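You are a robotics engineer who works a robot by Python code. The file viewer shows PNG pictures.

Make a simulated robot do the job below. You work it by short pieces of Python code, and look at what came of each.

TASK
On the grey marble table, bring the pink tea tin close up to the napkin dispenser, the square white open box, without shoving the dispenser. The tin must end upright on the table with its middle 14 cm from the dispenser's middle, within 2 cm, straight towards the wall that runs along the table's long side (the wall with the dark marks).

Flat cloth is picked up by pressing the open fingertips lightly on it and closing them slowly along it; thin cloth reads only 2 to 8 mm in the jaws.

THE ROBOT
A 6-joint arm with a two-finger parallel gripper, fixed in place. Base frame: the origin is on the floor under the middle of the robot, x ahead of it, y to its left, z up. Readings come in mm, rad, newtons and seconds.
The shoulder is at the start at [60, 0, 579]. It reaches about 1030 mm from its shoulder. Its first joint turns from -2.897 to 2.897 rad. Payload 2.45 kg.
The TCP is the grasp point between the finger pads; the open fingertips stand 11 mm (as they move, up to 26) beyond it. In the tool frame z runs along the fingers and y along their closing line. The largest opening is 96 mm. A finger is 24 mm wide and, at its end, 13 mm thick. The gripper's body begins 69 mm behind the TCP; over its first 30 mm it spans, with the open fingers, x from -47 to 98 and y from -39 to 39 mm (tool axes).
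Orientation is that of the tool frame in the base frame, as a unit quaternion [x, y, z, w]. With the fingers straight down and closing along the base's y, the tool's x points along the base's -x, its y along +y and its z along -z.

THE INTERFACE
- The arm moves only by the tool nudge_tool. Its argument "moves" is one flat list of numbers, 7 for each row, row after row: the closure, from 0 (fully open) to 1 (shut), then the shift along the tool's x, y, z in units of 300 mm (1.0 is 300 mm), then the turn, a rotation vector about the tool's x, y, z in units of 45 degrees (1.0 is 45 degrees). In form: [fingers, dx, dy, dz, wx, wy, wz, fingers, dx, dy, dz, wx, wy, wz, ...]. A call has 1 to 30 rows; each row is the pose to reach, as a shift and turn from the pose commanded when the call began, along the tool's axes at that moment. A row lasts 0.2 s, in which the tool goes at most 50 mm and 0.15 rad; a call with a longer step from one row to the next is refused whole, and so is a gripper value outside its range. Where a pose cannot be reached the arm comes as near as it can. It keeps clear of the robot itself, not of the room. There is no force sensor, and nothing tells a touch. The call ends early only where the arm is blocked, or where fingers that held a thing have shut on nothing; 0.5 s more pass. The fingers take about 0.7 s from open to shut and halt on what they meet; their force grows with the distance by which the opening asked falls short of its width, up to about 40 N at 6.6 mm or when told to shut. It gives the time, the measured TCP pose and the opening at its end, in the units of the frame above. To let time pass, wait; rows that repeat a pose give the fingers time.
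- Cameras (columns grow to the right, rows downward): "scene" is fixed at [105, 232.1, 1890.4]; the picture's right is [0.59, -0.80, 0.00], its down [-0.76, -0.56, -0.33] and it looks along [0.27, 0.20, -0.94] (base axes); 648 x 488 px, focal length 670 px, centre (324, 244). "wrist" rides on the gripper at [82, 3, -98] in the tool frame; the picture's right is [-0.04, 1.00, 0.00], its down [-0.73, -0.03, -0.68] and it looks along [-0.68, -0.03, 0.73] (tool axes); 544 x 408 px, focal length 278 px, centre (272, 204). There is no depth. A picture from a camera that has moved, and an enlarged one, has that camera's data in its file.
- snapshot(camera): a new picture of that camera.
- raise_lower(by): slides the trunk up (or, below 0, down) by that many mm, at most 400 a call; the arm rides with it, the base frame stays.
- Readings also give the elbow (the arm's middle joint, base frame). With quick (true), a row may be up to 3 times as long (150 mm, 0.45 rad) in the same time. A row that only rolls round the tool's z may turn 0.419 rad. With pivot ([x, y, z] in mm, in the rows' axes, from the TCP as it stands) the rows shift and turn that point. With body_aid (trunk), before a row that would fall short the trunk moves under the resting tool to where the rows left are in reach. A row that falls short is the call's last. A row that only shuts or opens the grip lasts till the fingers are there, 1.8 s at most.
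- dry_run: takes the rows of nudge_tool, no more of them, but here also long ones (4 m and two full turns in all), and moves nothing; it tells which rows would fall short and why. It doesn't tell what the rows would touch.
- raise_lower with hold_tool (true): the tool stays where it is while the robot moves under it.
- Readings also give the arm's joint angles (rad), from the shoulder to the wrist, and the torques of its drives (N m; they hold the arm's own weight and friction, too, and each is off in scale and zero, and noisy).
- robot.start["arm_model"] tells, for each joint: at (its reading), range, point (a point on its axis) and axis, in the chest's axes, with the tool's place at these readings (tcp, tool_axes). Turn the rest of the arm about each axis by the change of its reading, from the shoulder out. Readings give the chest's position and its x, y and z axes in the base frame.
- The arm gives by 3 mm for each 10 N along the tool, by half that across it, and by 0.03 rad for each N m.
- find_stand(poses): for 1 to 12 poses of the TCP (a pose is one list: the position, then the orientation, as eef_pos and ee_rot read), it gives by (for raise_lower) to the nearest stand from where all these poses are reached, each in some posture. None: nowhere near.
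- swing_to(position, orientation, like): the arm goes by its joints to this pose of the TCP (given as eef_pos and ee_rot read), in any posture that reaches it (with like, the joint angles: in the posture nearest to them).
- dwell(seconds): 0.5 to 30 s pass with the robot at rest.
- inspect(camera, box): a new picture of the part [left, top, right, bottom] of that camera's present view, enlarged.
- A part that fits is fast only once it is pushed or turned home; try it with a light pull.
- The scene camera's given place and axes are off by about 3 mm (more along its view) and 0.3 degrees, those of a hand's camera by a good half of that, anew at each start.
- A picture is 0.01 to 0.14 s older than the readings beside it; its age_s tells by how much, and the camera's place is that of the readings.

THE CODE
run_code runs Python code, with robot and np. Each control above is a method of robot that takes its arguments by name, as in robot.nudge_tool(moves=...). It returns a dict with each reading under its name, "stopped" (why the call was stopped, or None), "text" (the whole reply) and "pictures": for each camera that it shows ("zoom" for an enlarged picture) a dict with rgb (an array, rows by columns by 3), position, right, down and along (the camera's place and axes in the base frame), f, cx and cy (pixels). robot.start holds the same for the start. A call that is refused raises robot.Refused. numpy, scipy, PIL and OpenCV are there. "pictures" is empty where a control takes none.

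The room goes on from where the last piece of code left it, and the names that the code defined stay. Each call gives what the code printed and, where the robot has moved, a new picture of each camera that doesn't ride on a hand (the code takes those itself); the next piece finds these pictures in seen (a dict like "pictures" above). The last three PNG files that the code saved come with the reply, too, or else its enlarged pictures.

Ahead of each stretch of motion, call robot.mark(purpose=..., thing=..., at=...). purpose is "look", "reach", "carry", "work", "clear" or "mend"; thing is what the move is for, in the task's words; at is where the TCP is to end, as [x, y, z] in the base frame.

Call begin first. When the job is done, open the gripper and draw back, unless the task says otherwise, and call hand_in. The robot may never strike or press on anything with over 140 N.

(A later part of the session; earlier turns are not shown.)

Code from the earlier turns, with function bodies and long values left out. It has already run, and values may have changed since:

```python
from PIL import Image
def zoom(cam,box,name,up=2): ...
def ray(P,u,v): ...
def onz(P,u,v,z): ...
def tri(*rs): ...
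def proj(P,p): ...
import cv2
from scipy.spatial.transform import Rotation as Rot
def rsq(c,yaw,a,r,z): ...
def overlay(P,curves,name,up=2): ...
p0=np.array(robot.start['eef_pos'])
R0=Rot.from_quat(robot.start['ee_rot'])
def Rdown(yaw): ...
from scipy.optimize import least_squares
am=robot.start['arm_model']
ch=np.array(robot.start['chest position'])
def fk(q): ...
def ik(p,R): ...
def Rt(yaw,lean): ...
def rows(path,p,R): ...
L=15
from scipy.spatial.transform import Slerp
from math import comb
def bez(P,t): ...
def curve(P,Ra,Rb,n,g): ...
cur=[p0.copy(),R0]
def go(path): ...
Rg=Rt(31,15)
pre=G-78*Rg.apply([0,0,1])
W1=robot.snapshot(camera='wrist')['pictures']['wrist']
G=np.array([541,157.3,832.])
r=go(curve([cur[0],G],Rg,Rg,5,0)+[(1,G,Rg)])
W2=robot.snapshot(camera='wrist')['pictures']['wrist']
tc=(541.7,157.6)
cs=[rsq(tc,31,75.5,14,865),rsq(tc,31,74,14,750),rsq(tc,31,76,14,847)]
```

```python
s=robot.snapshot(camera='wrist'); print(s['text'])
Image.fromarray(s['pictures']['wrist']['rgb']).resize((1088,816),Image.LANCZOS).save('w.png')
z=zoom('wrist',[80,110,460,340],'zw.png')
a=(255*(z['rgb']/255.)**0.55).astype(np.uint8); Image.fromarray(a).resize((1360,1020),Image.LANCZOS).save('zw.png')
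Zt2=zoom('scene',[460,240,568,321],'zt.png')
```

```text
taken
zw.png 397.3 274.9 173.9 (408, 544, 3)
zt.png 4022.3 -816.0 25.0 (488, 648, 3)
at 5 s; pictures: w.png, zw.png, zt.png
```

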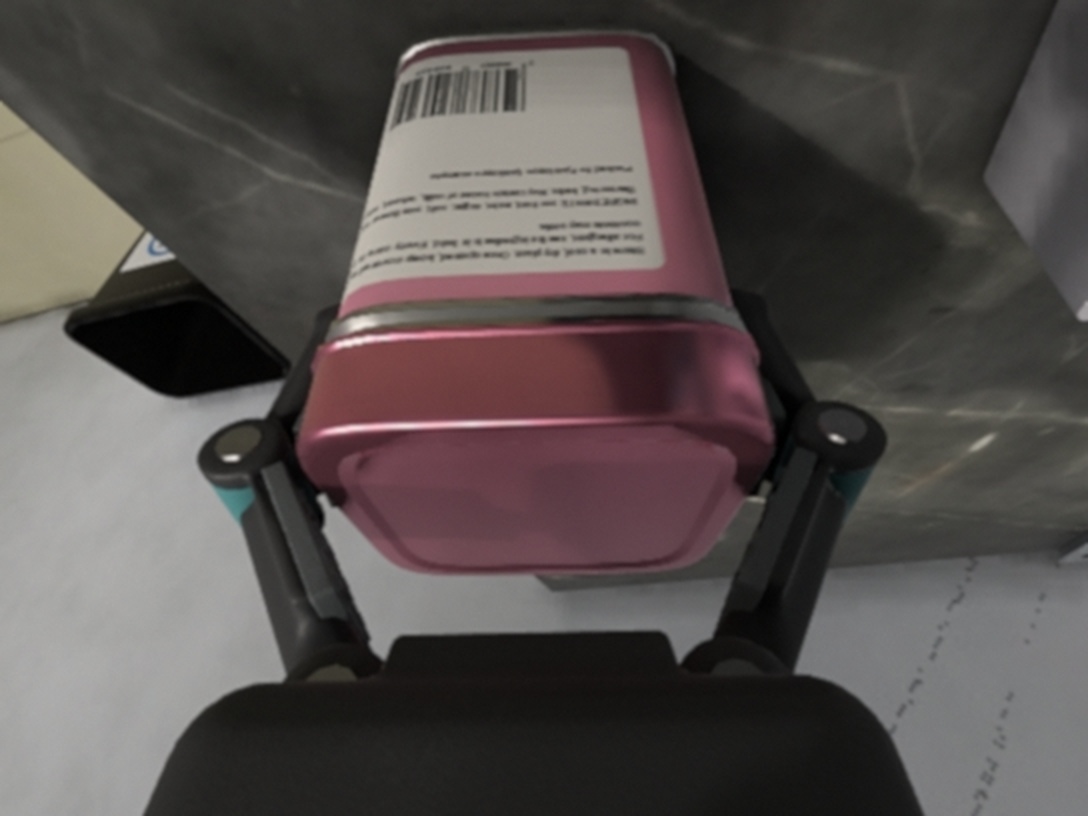

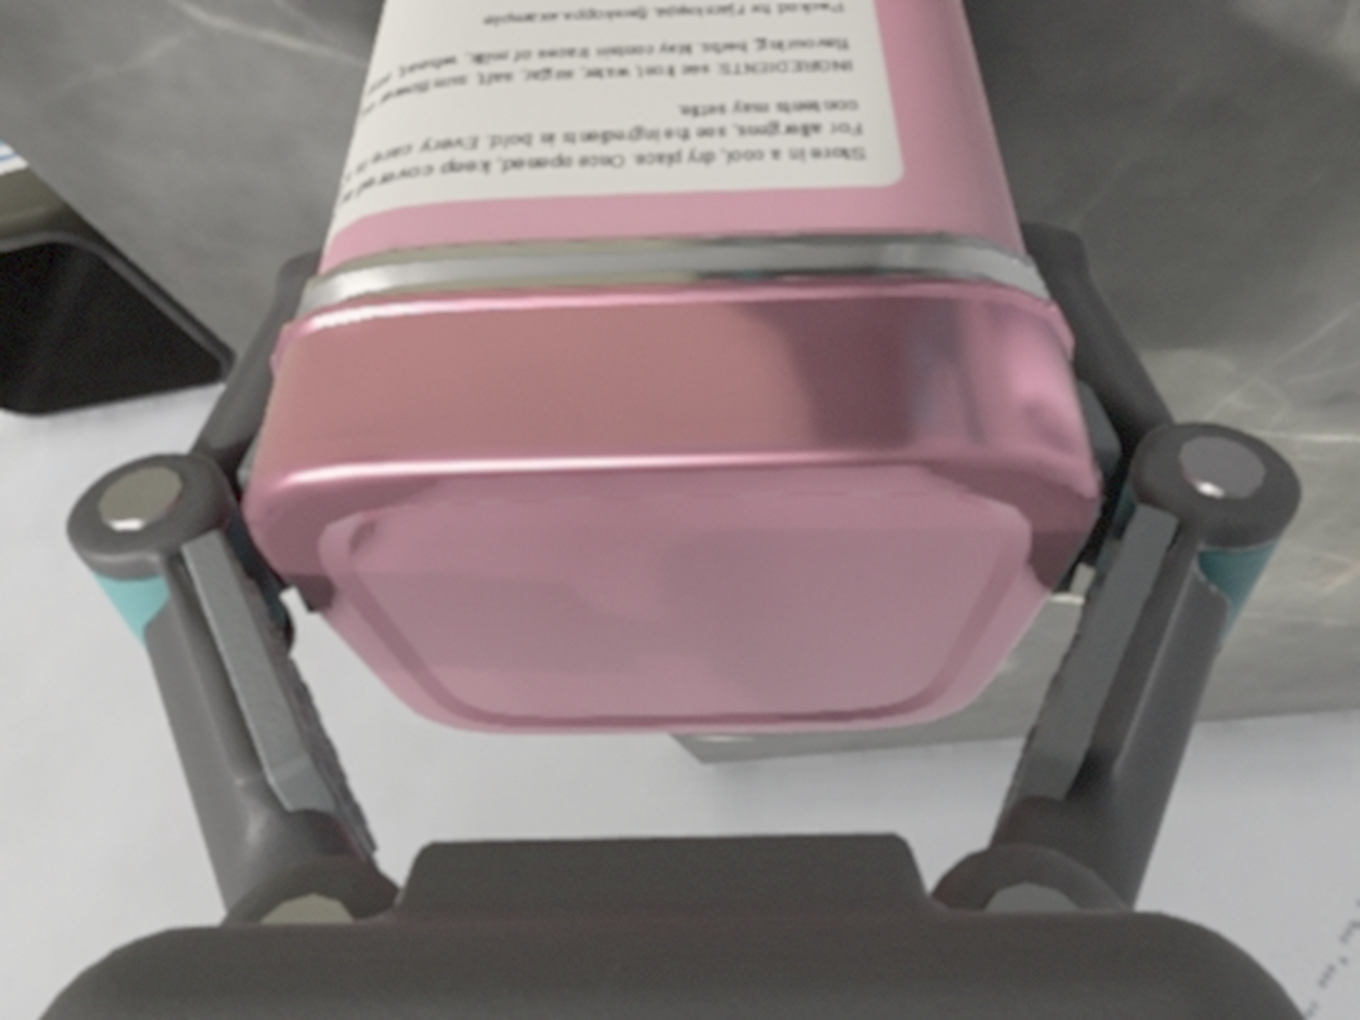

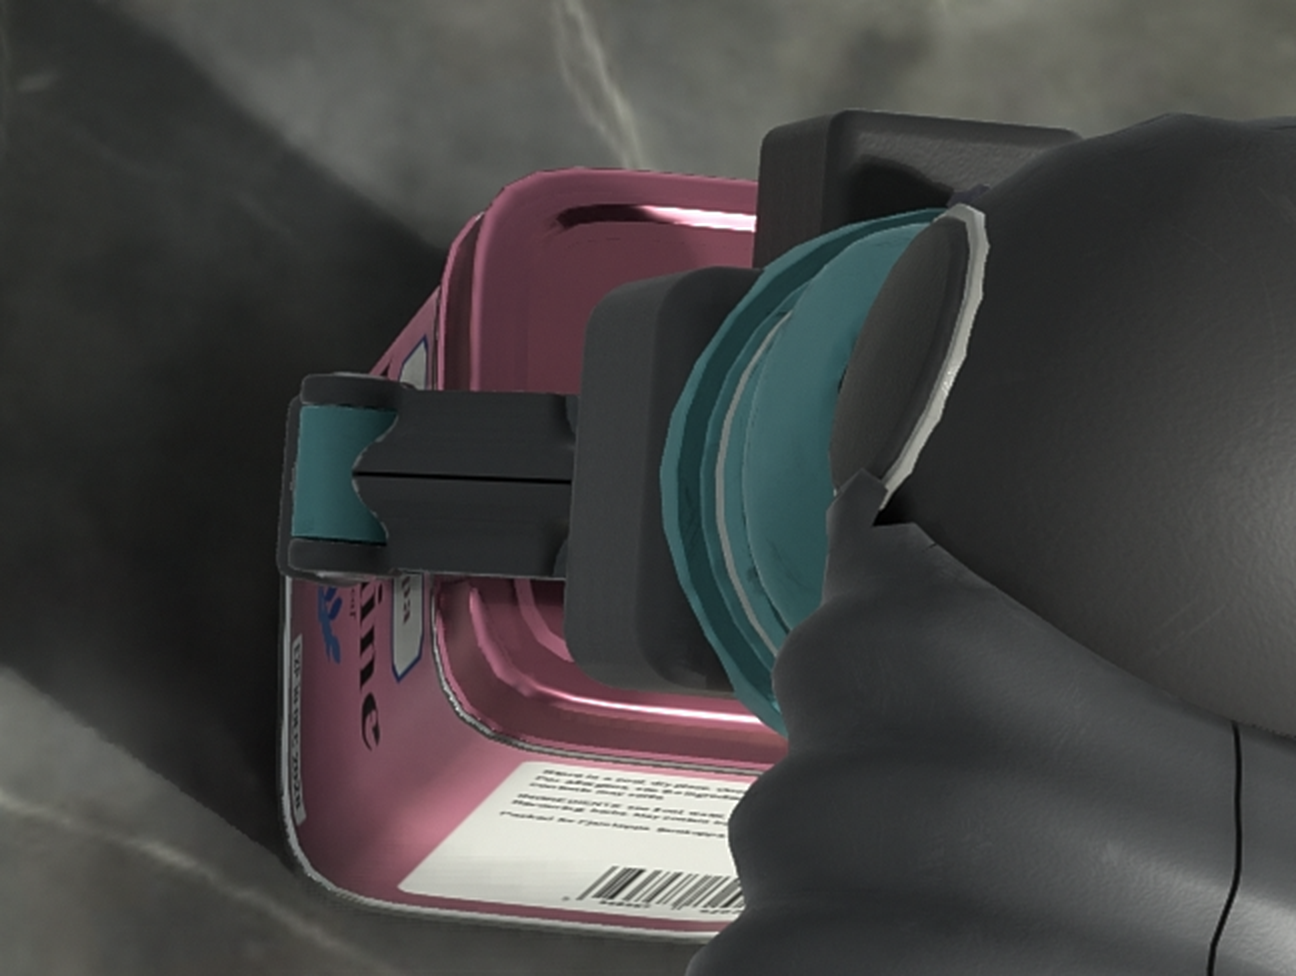

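```python
Rp=Rt(44.8,15); T=np.array([495.3,384,832.])
path=curve([G,G+[0,0,115],(600,290,935),T+[0,0,105],T+[0,0,18]],Rg,Rp,16,1)
D=rsq((398,286),44.8,120,4,807)[:,:2].astype(np.float32)
cl=[]
for g,p,R in path:
    y=R.apply([0,1,0]); yaw=np.degrees(np.arctan2(y[1],y[0]))-90
    P=rsq(p,yaw,76,14,0)[:,:2].astype(np.float32)
    d=min(min(-cv2.pointPolygonTest(D,tuple(map(float,q)),True) for q in P),min(-cv2.pointPolygonTest(P,tuple(map(float,q)),True) for q in D))
    cl.append((round(d),round(p[2]-832-57)))
print(cl)
dr=robot.dry_run(moves=rows(path,*cur))['text']; print(dr)
if 'every row' in dr and all(max(c)>=20 for c in cl):
    robot.mark(purpose='carry',thing='pink tea tin',at=T.tolist())
    r=go(path)
    W3=robot.snapshot(camera='wrist')['pictures']['wrist']
    tc=(497.3,384.7)
    overlay(W3,[rsq(tc,44.8,75.5,14,865+18),rsq(tc,44.8,74,14,750+18),rsq((398,286),44.8,120,4,807),rsq((398,286),44.8,120,4,750)],'o1.png')
    Z3=zoom('scene',[310,180,510,370],'z.png')
```

```text
[(89, -54), (89, -44), (88, -29), (85, -10), (77, 9), (62, 24), (43, 34), (23, 38), (19, 36), (28, 30), (34, 20), (38, 5), (40, -12), (40, -26), (40, -36), (40, -39)]
every row is in reach
None clock: 8.8
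eef_pos: [497.4, 384.0, 849.3]
ee_rot: [-0.38, 0.916, 0.049, 0.12]
opening: 80.2
joint angles: [-0.716, 0.272, 0.0, 1.154, 0.017, 1.457, -0.068]
joint torques: [-0.07, -22.03, -0.26, -12.5, 0.11, -0.59, -0.03]
elbow: [176.0, 99.7, 972.4]
joints allow a turn about the tool's z of: [2.967, -2.793]
trunk travel left (down, up): [-114.0, 36.0]
chest position: [1.7, -0.6, 578.6]
chest axes: [[1.0, 0.0, -0.0002], [0.0, 1.0, -0.0003], [0.0002, 0.0003, 1.0]]
z.png 1721.8 103.1 164.4 (488, 648, 3)
at 9 s; pictures: scene, o1.png, z.png
```

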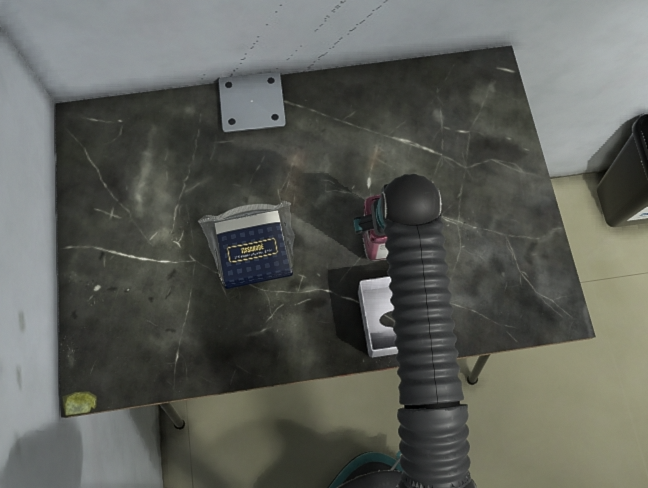

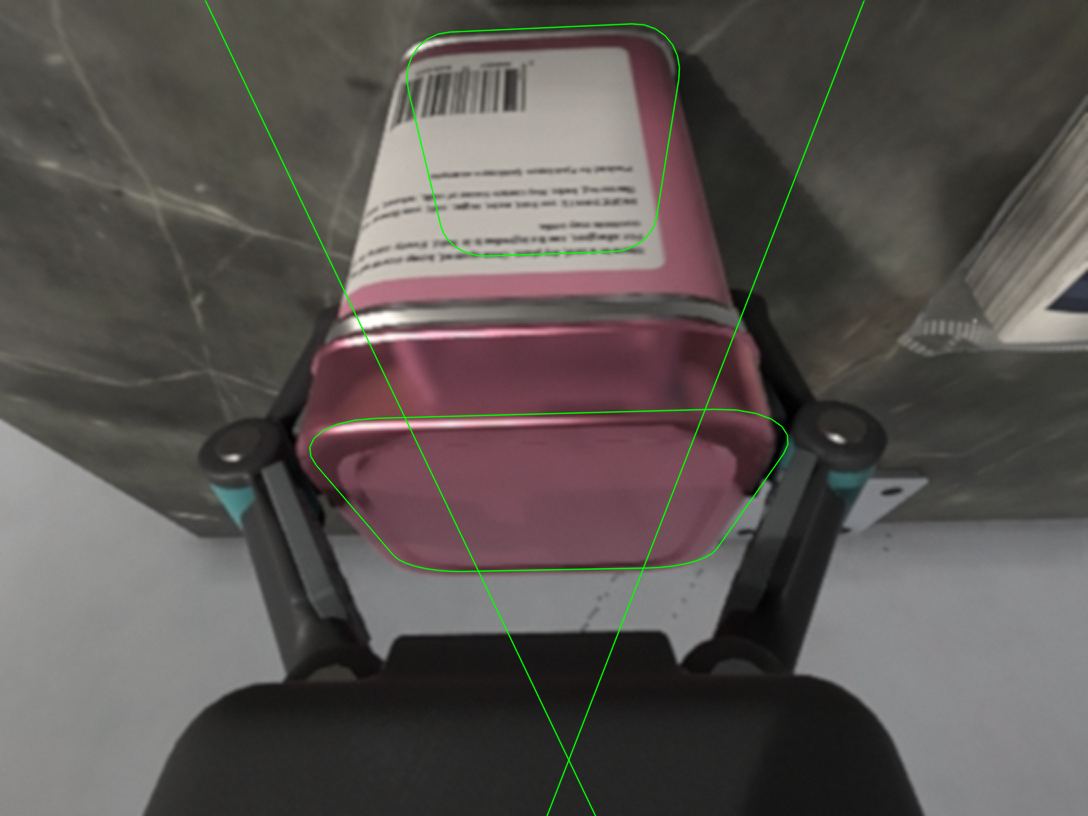

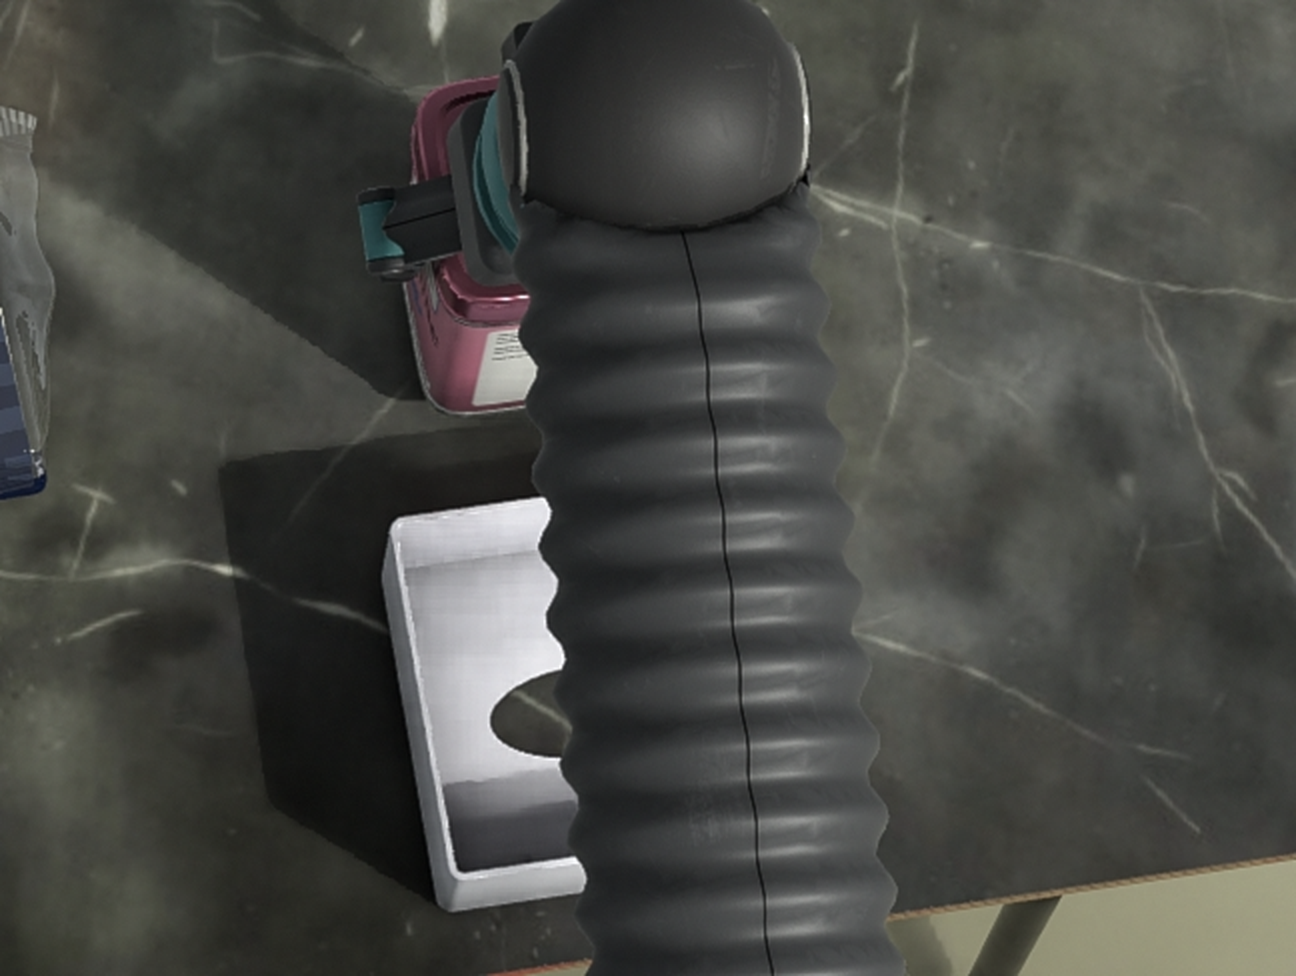

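```python
dc=np.array([396.7,288]); n=np.array([np.cos(np.radians(44.85)),np.sin(np.radians(44.85))]); gc=dc+140*n
Z4=robot.inspect(camera='scene',box=[320,185,470,298])['pictures']['zoom']
overlay(Z4,[rsq(gc,44.8,75.5,14,865+17),rsq(gc,44.8,74.5,14,750+17),rsq(dc,44.8,120,4,807)],'o1.png')
```

```text
at 9 s; pictures: o1.png
```

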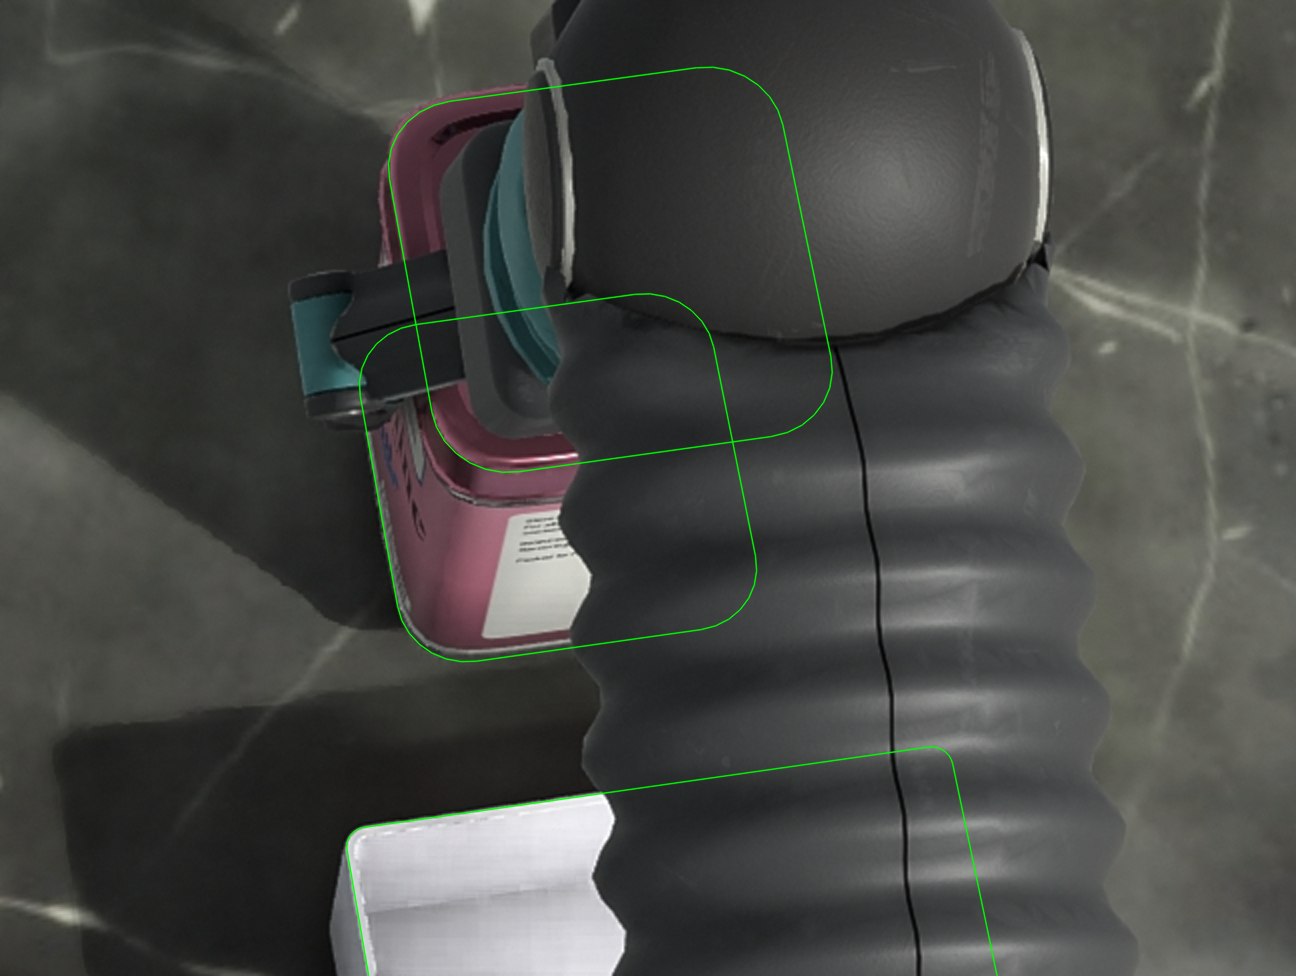

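```python
T=np.array([495,383.7,831.5])
robot.mark(purpose='carry',thing='pink tea tin',at=T.tolist())
r=go(curve([cur[0],T],Rp,Rp,3,1))
if r['stopped'] is None and abs(r['eef_pos'][2]-832)<2.5:
    U=T-135*Rp.apply([0,0,1])
    robot.mark(purpose='clear',thing='pink tea tin',at=U.round(1).tolist())
    r=go([(0,T,Rp)]+curve([T,U],Rp,Rp,6,0))
W4=robot.snapshot(camera='wrist')['pictures']['wrist']
overlay(W4,[rsq(tc,44.8,75.5,14,865),rsq(tc,44.8,74,14,750)],'o2.png')
Z5=robot.inspect(camera='scene',box=[300,185,500,365])['pictures']['zoom']
overlay(Z5,[rsq(gc,44.8,75.5,14,865),rsq(gc,44.8,74.5,14,750),rsq(dc,44.8,120,4,807)],'o1.png')
```

```text
None clock: 9.7
eef_pos: [495.8, 384.9, 832.6]
ee_rot: [-0.378, 0.916, 0.05, 0.121]
opening: 80.2
joint angles: [-0.716, 0.258, 0.0, 1.22, 0.017, 1.4, -0.07]
joint torques: [-0.28, -20.1, 0.0, -11.51, 0.18, -0.16, -0.06]
elbow: [167.6, 91.7, 971.8]
joints allow a turn about the tool's z of: [2.967, -2.793]
trunk travel left (down, up): [-114.0, 36.0]
chest position: [1.6, -0.7, 578.7]
chest axes: [[1.0, 0.0, 0.0], [0.0, 1.0, -0.0001], [0.0, 0.0001, 1.0]]
None clock: 11.9
eef_pos: [470.5, 361.2, 963.3]
ee_rot: [-0.378, 0.916, 0.05, 0.121]
opening: 96.1
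joint angles: [-0.716, 0.319, 0.0, 0.763, 0.017, 1.798, -0.063]
joint torques: [-0.55, -20.23, -0.01, -9.07, 0.07, -0.44, -0.03]
elbow: [186.7, 113.9, 962.8]
joints allow a turn about the tool's z of: [2.967, -2.793]
trunk travel left (down, up): [-114.0, 36.0]
chest position: [1.6, -0.7, 578.6]
chest axes: [[1.0, 0.0, 0.0], [0.0, 1.0, -0.0002], [0.0, 0.0002, 1.0]]
at 12 s; pictures: scene, o2.png, o1.png
```

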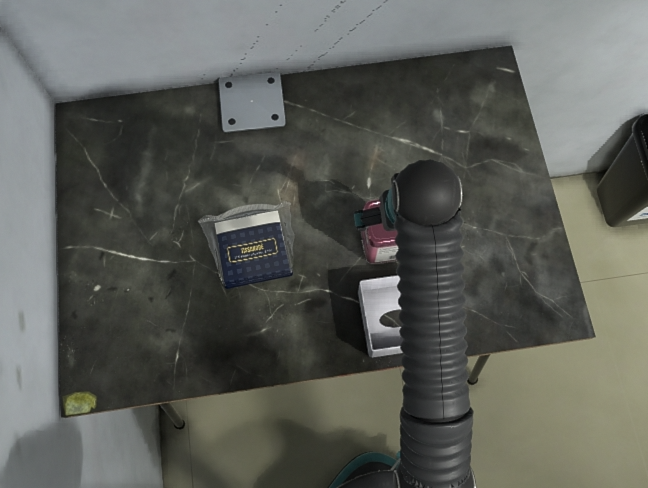

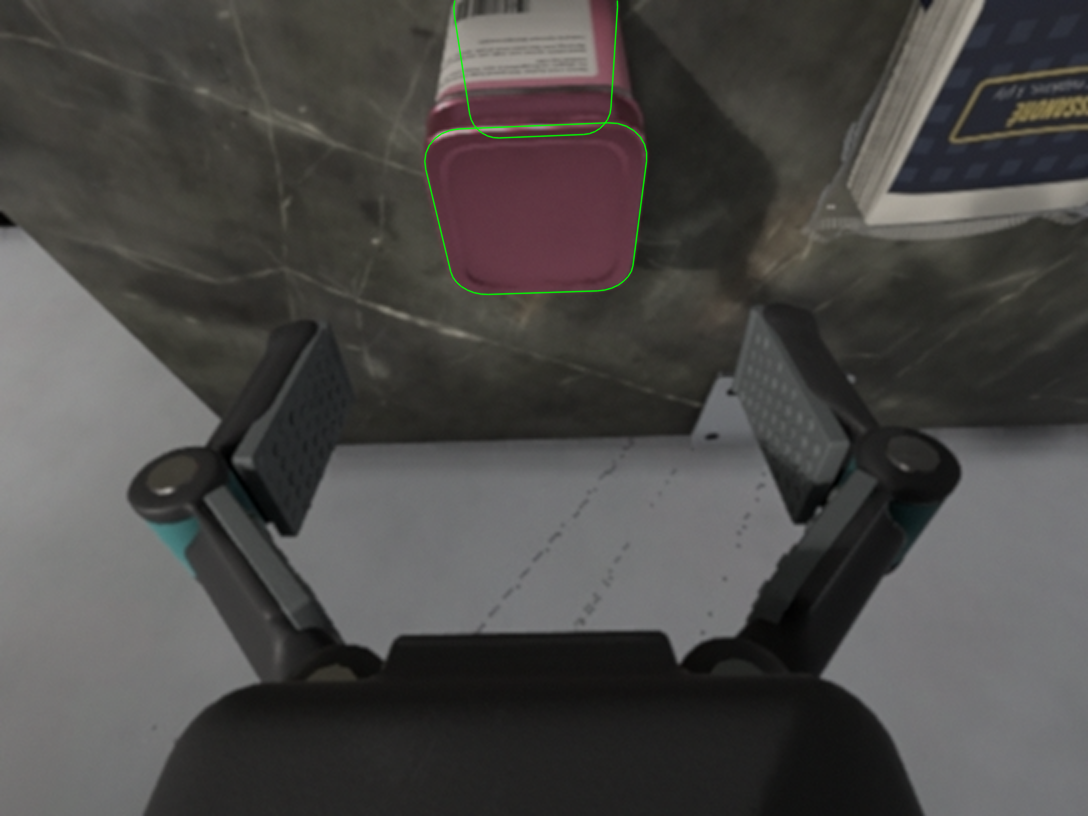

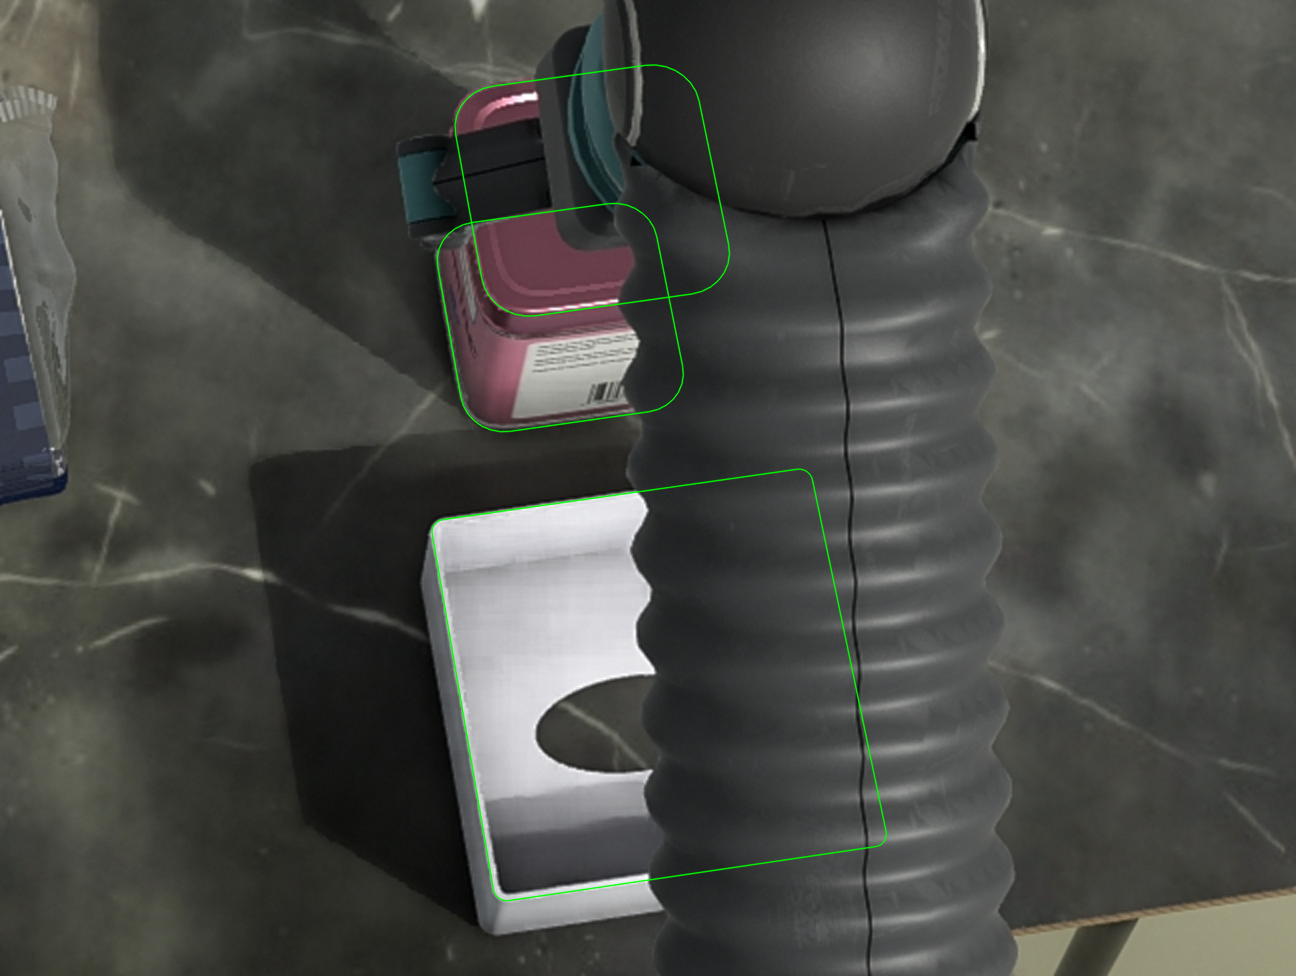

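Request:
hand_in()

```text
Handed in.
```

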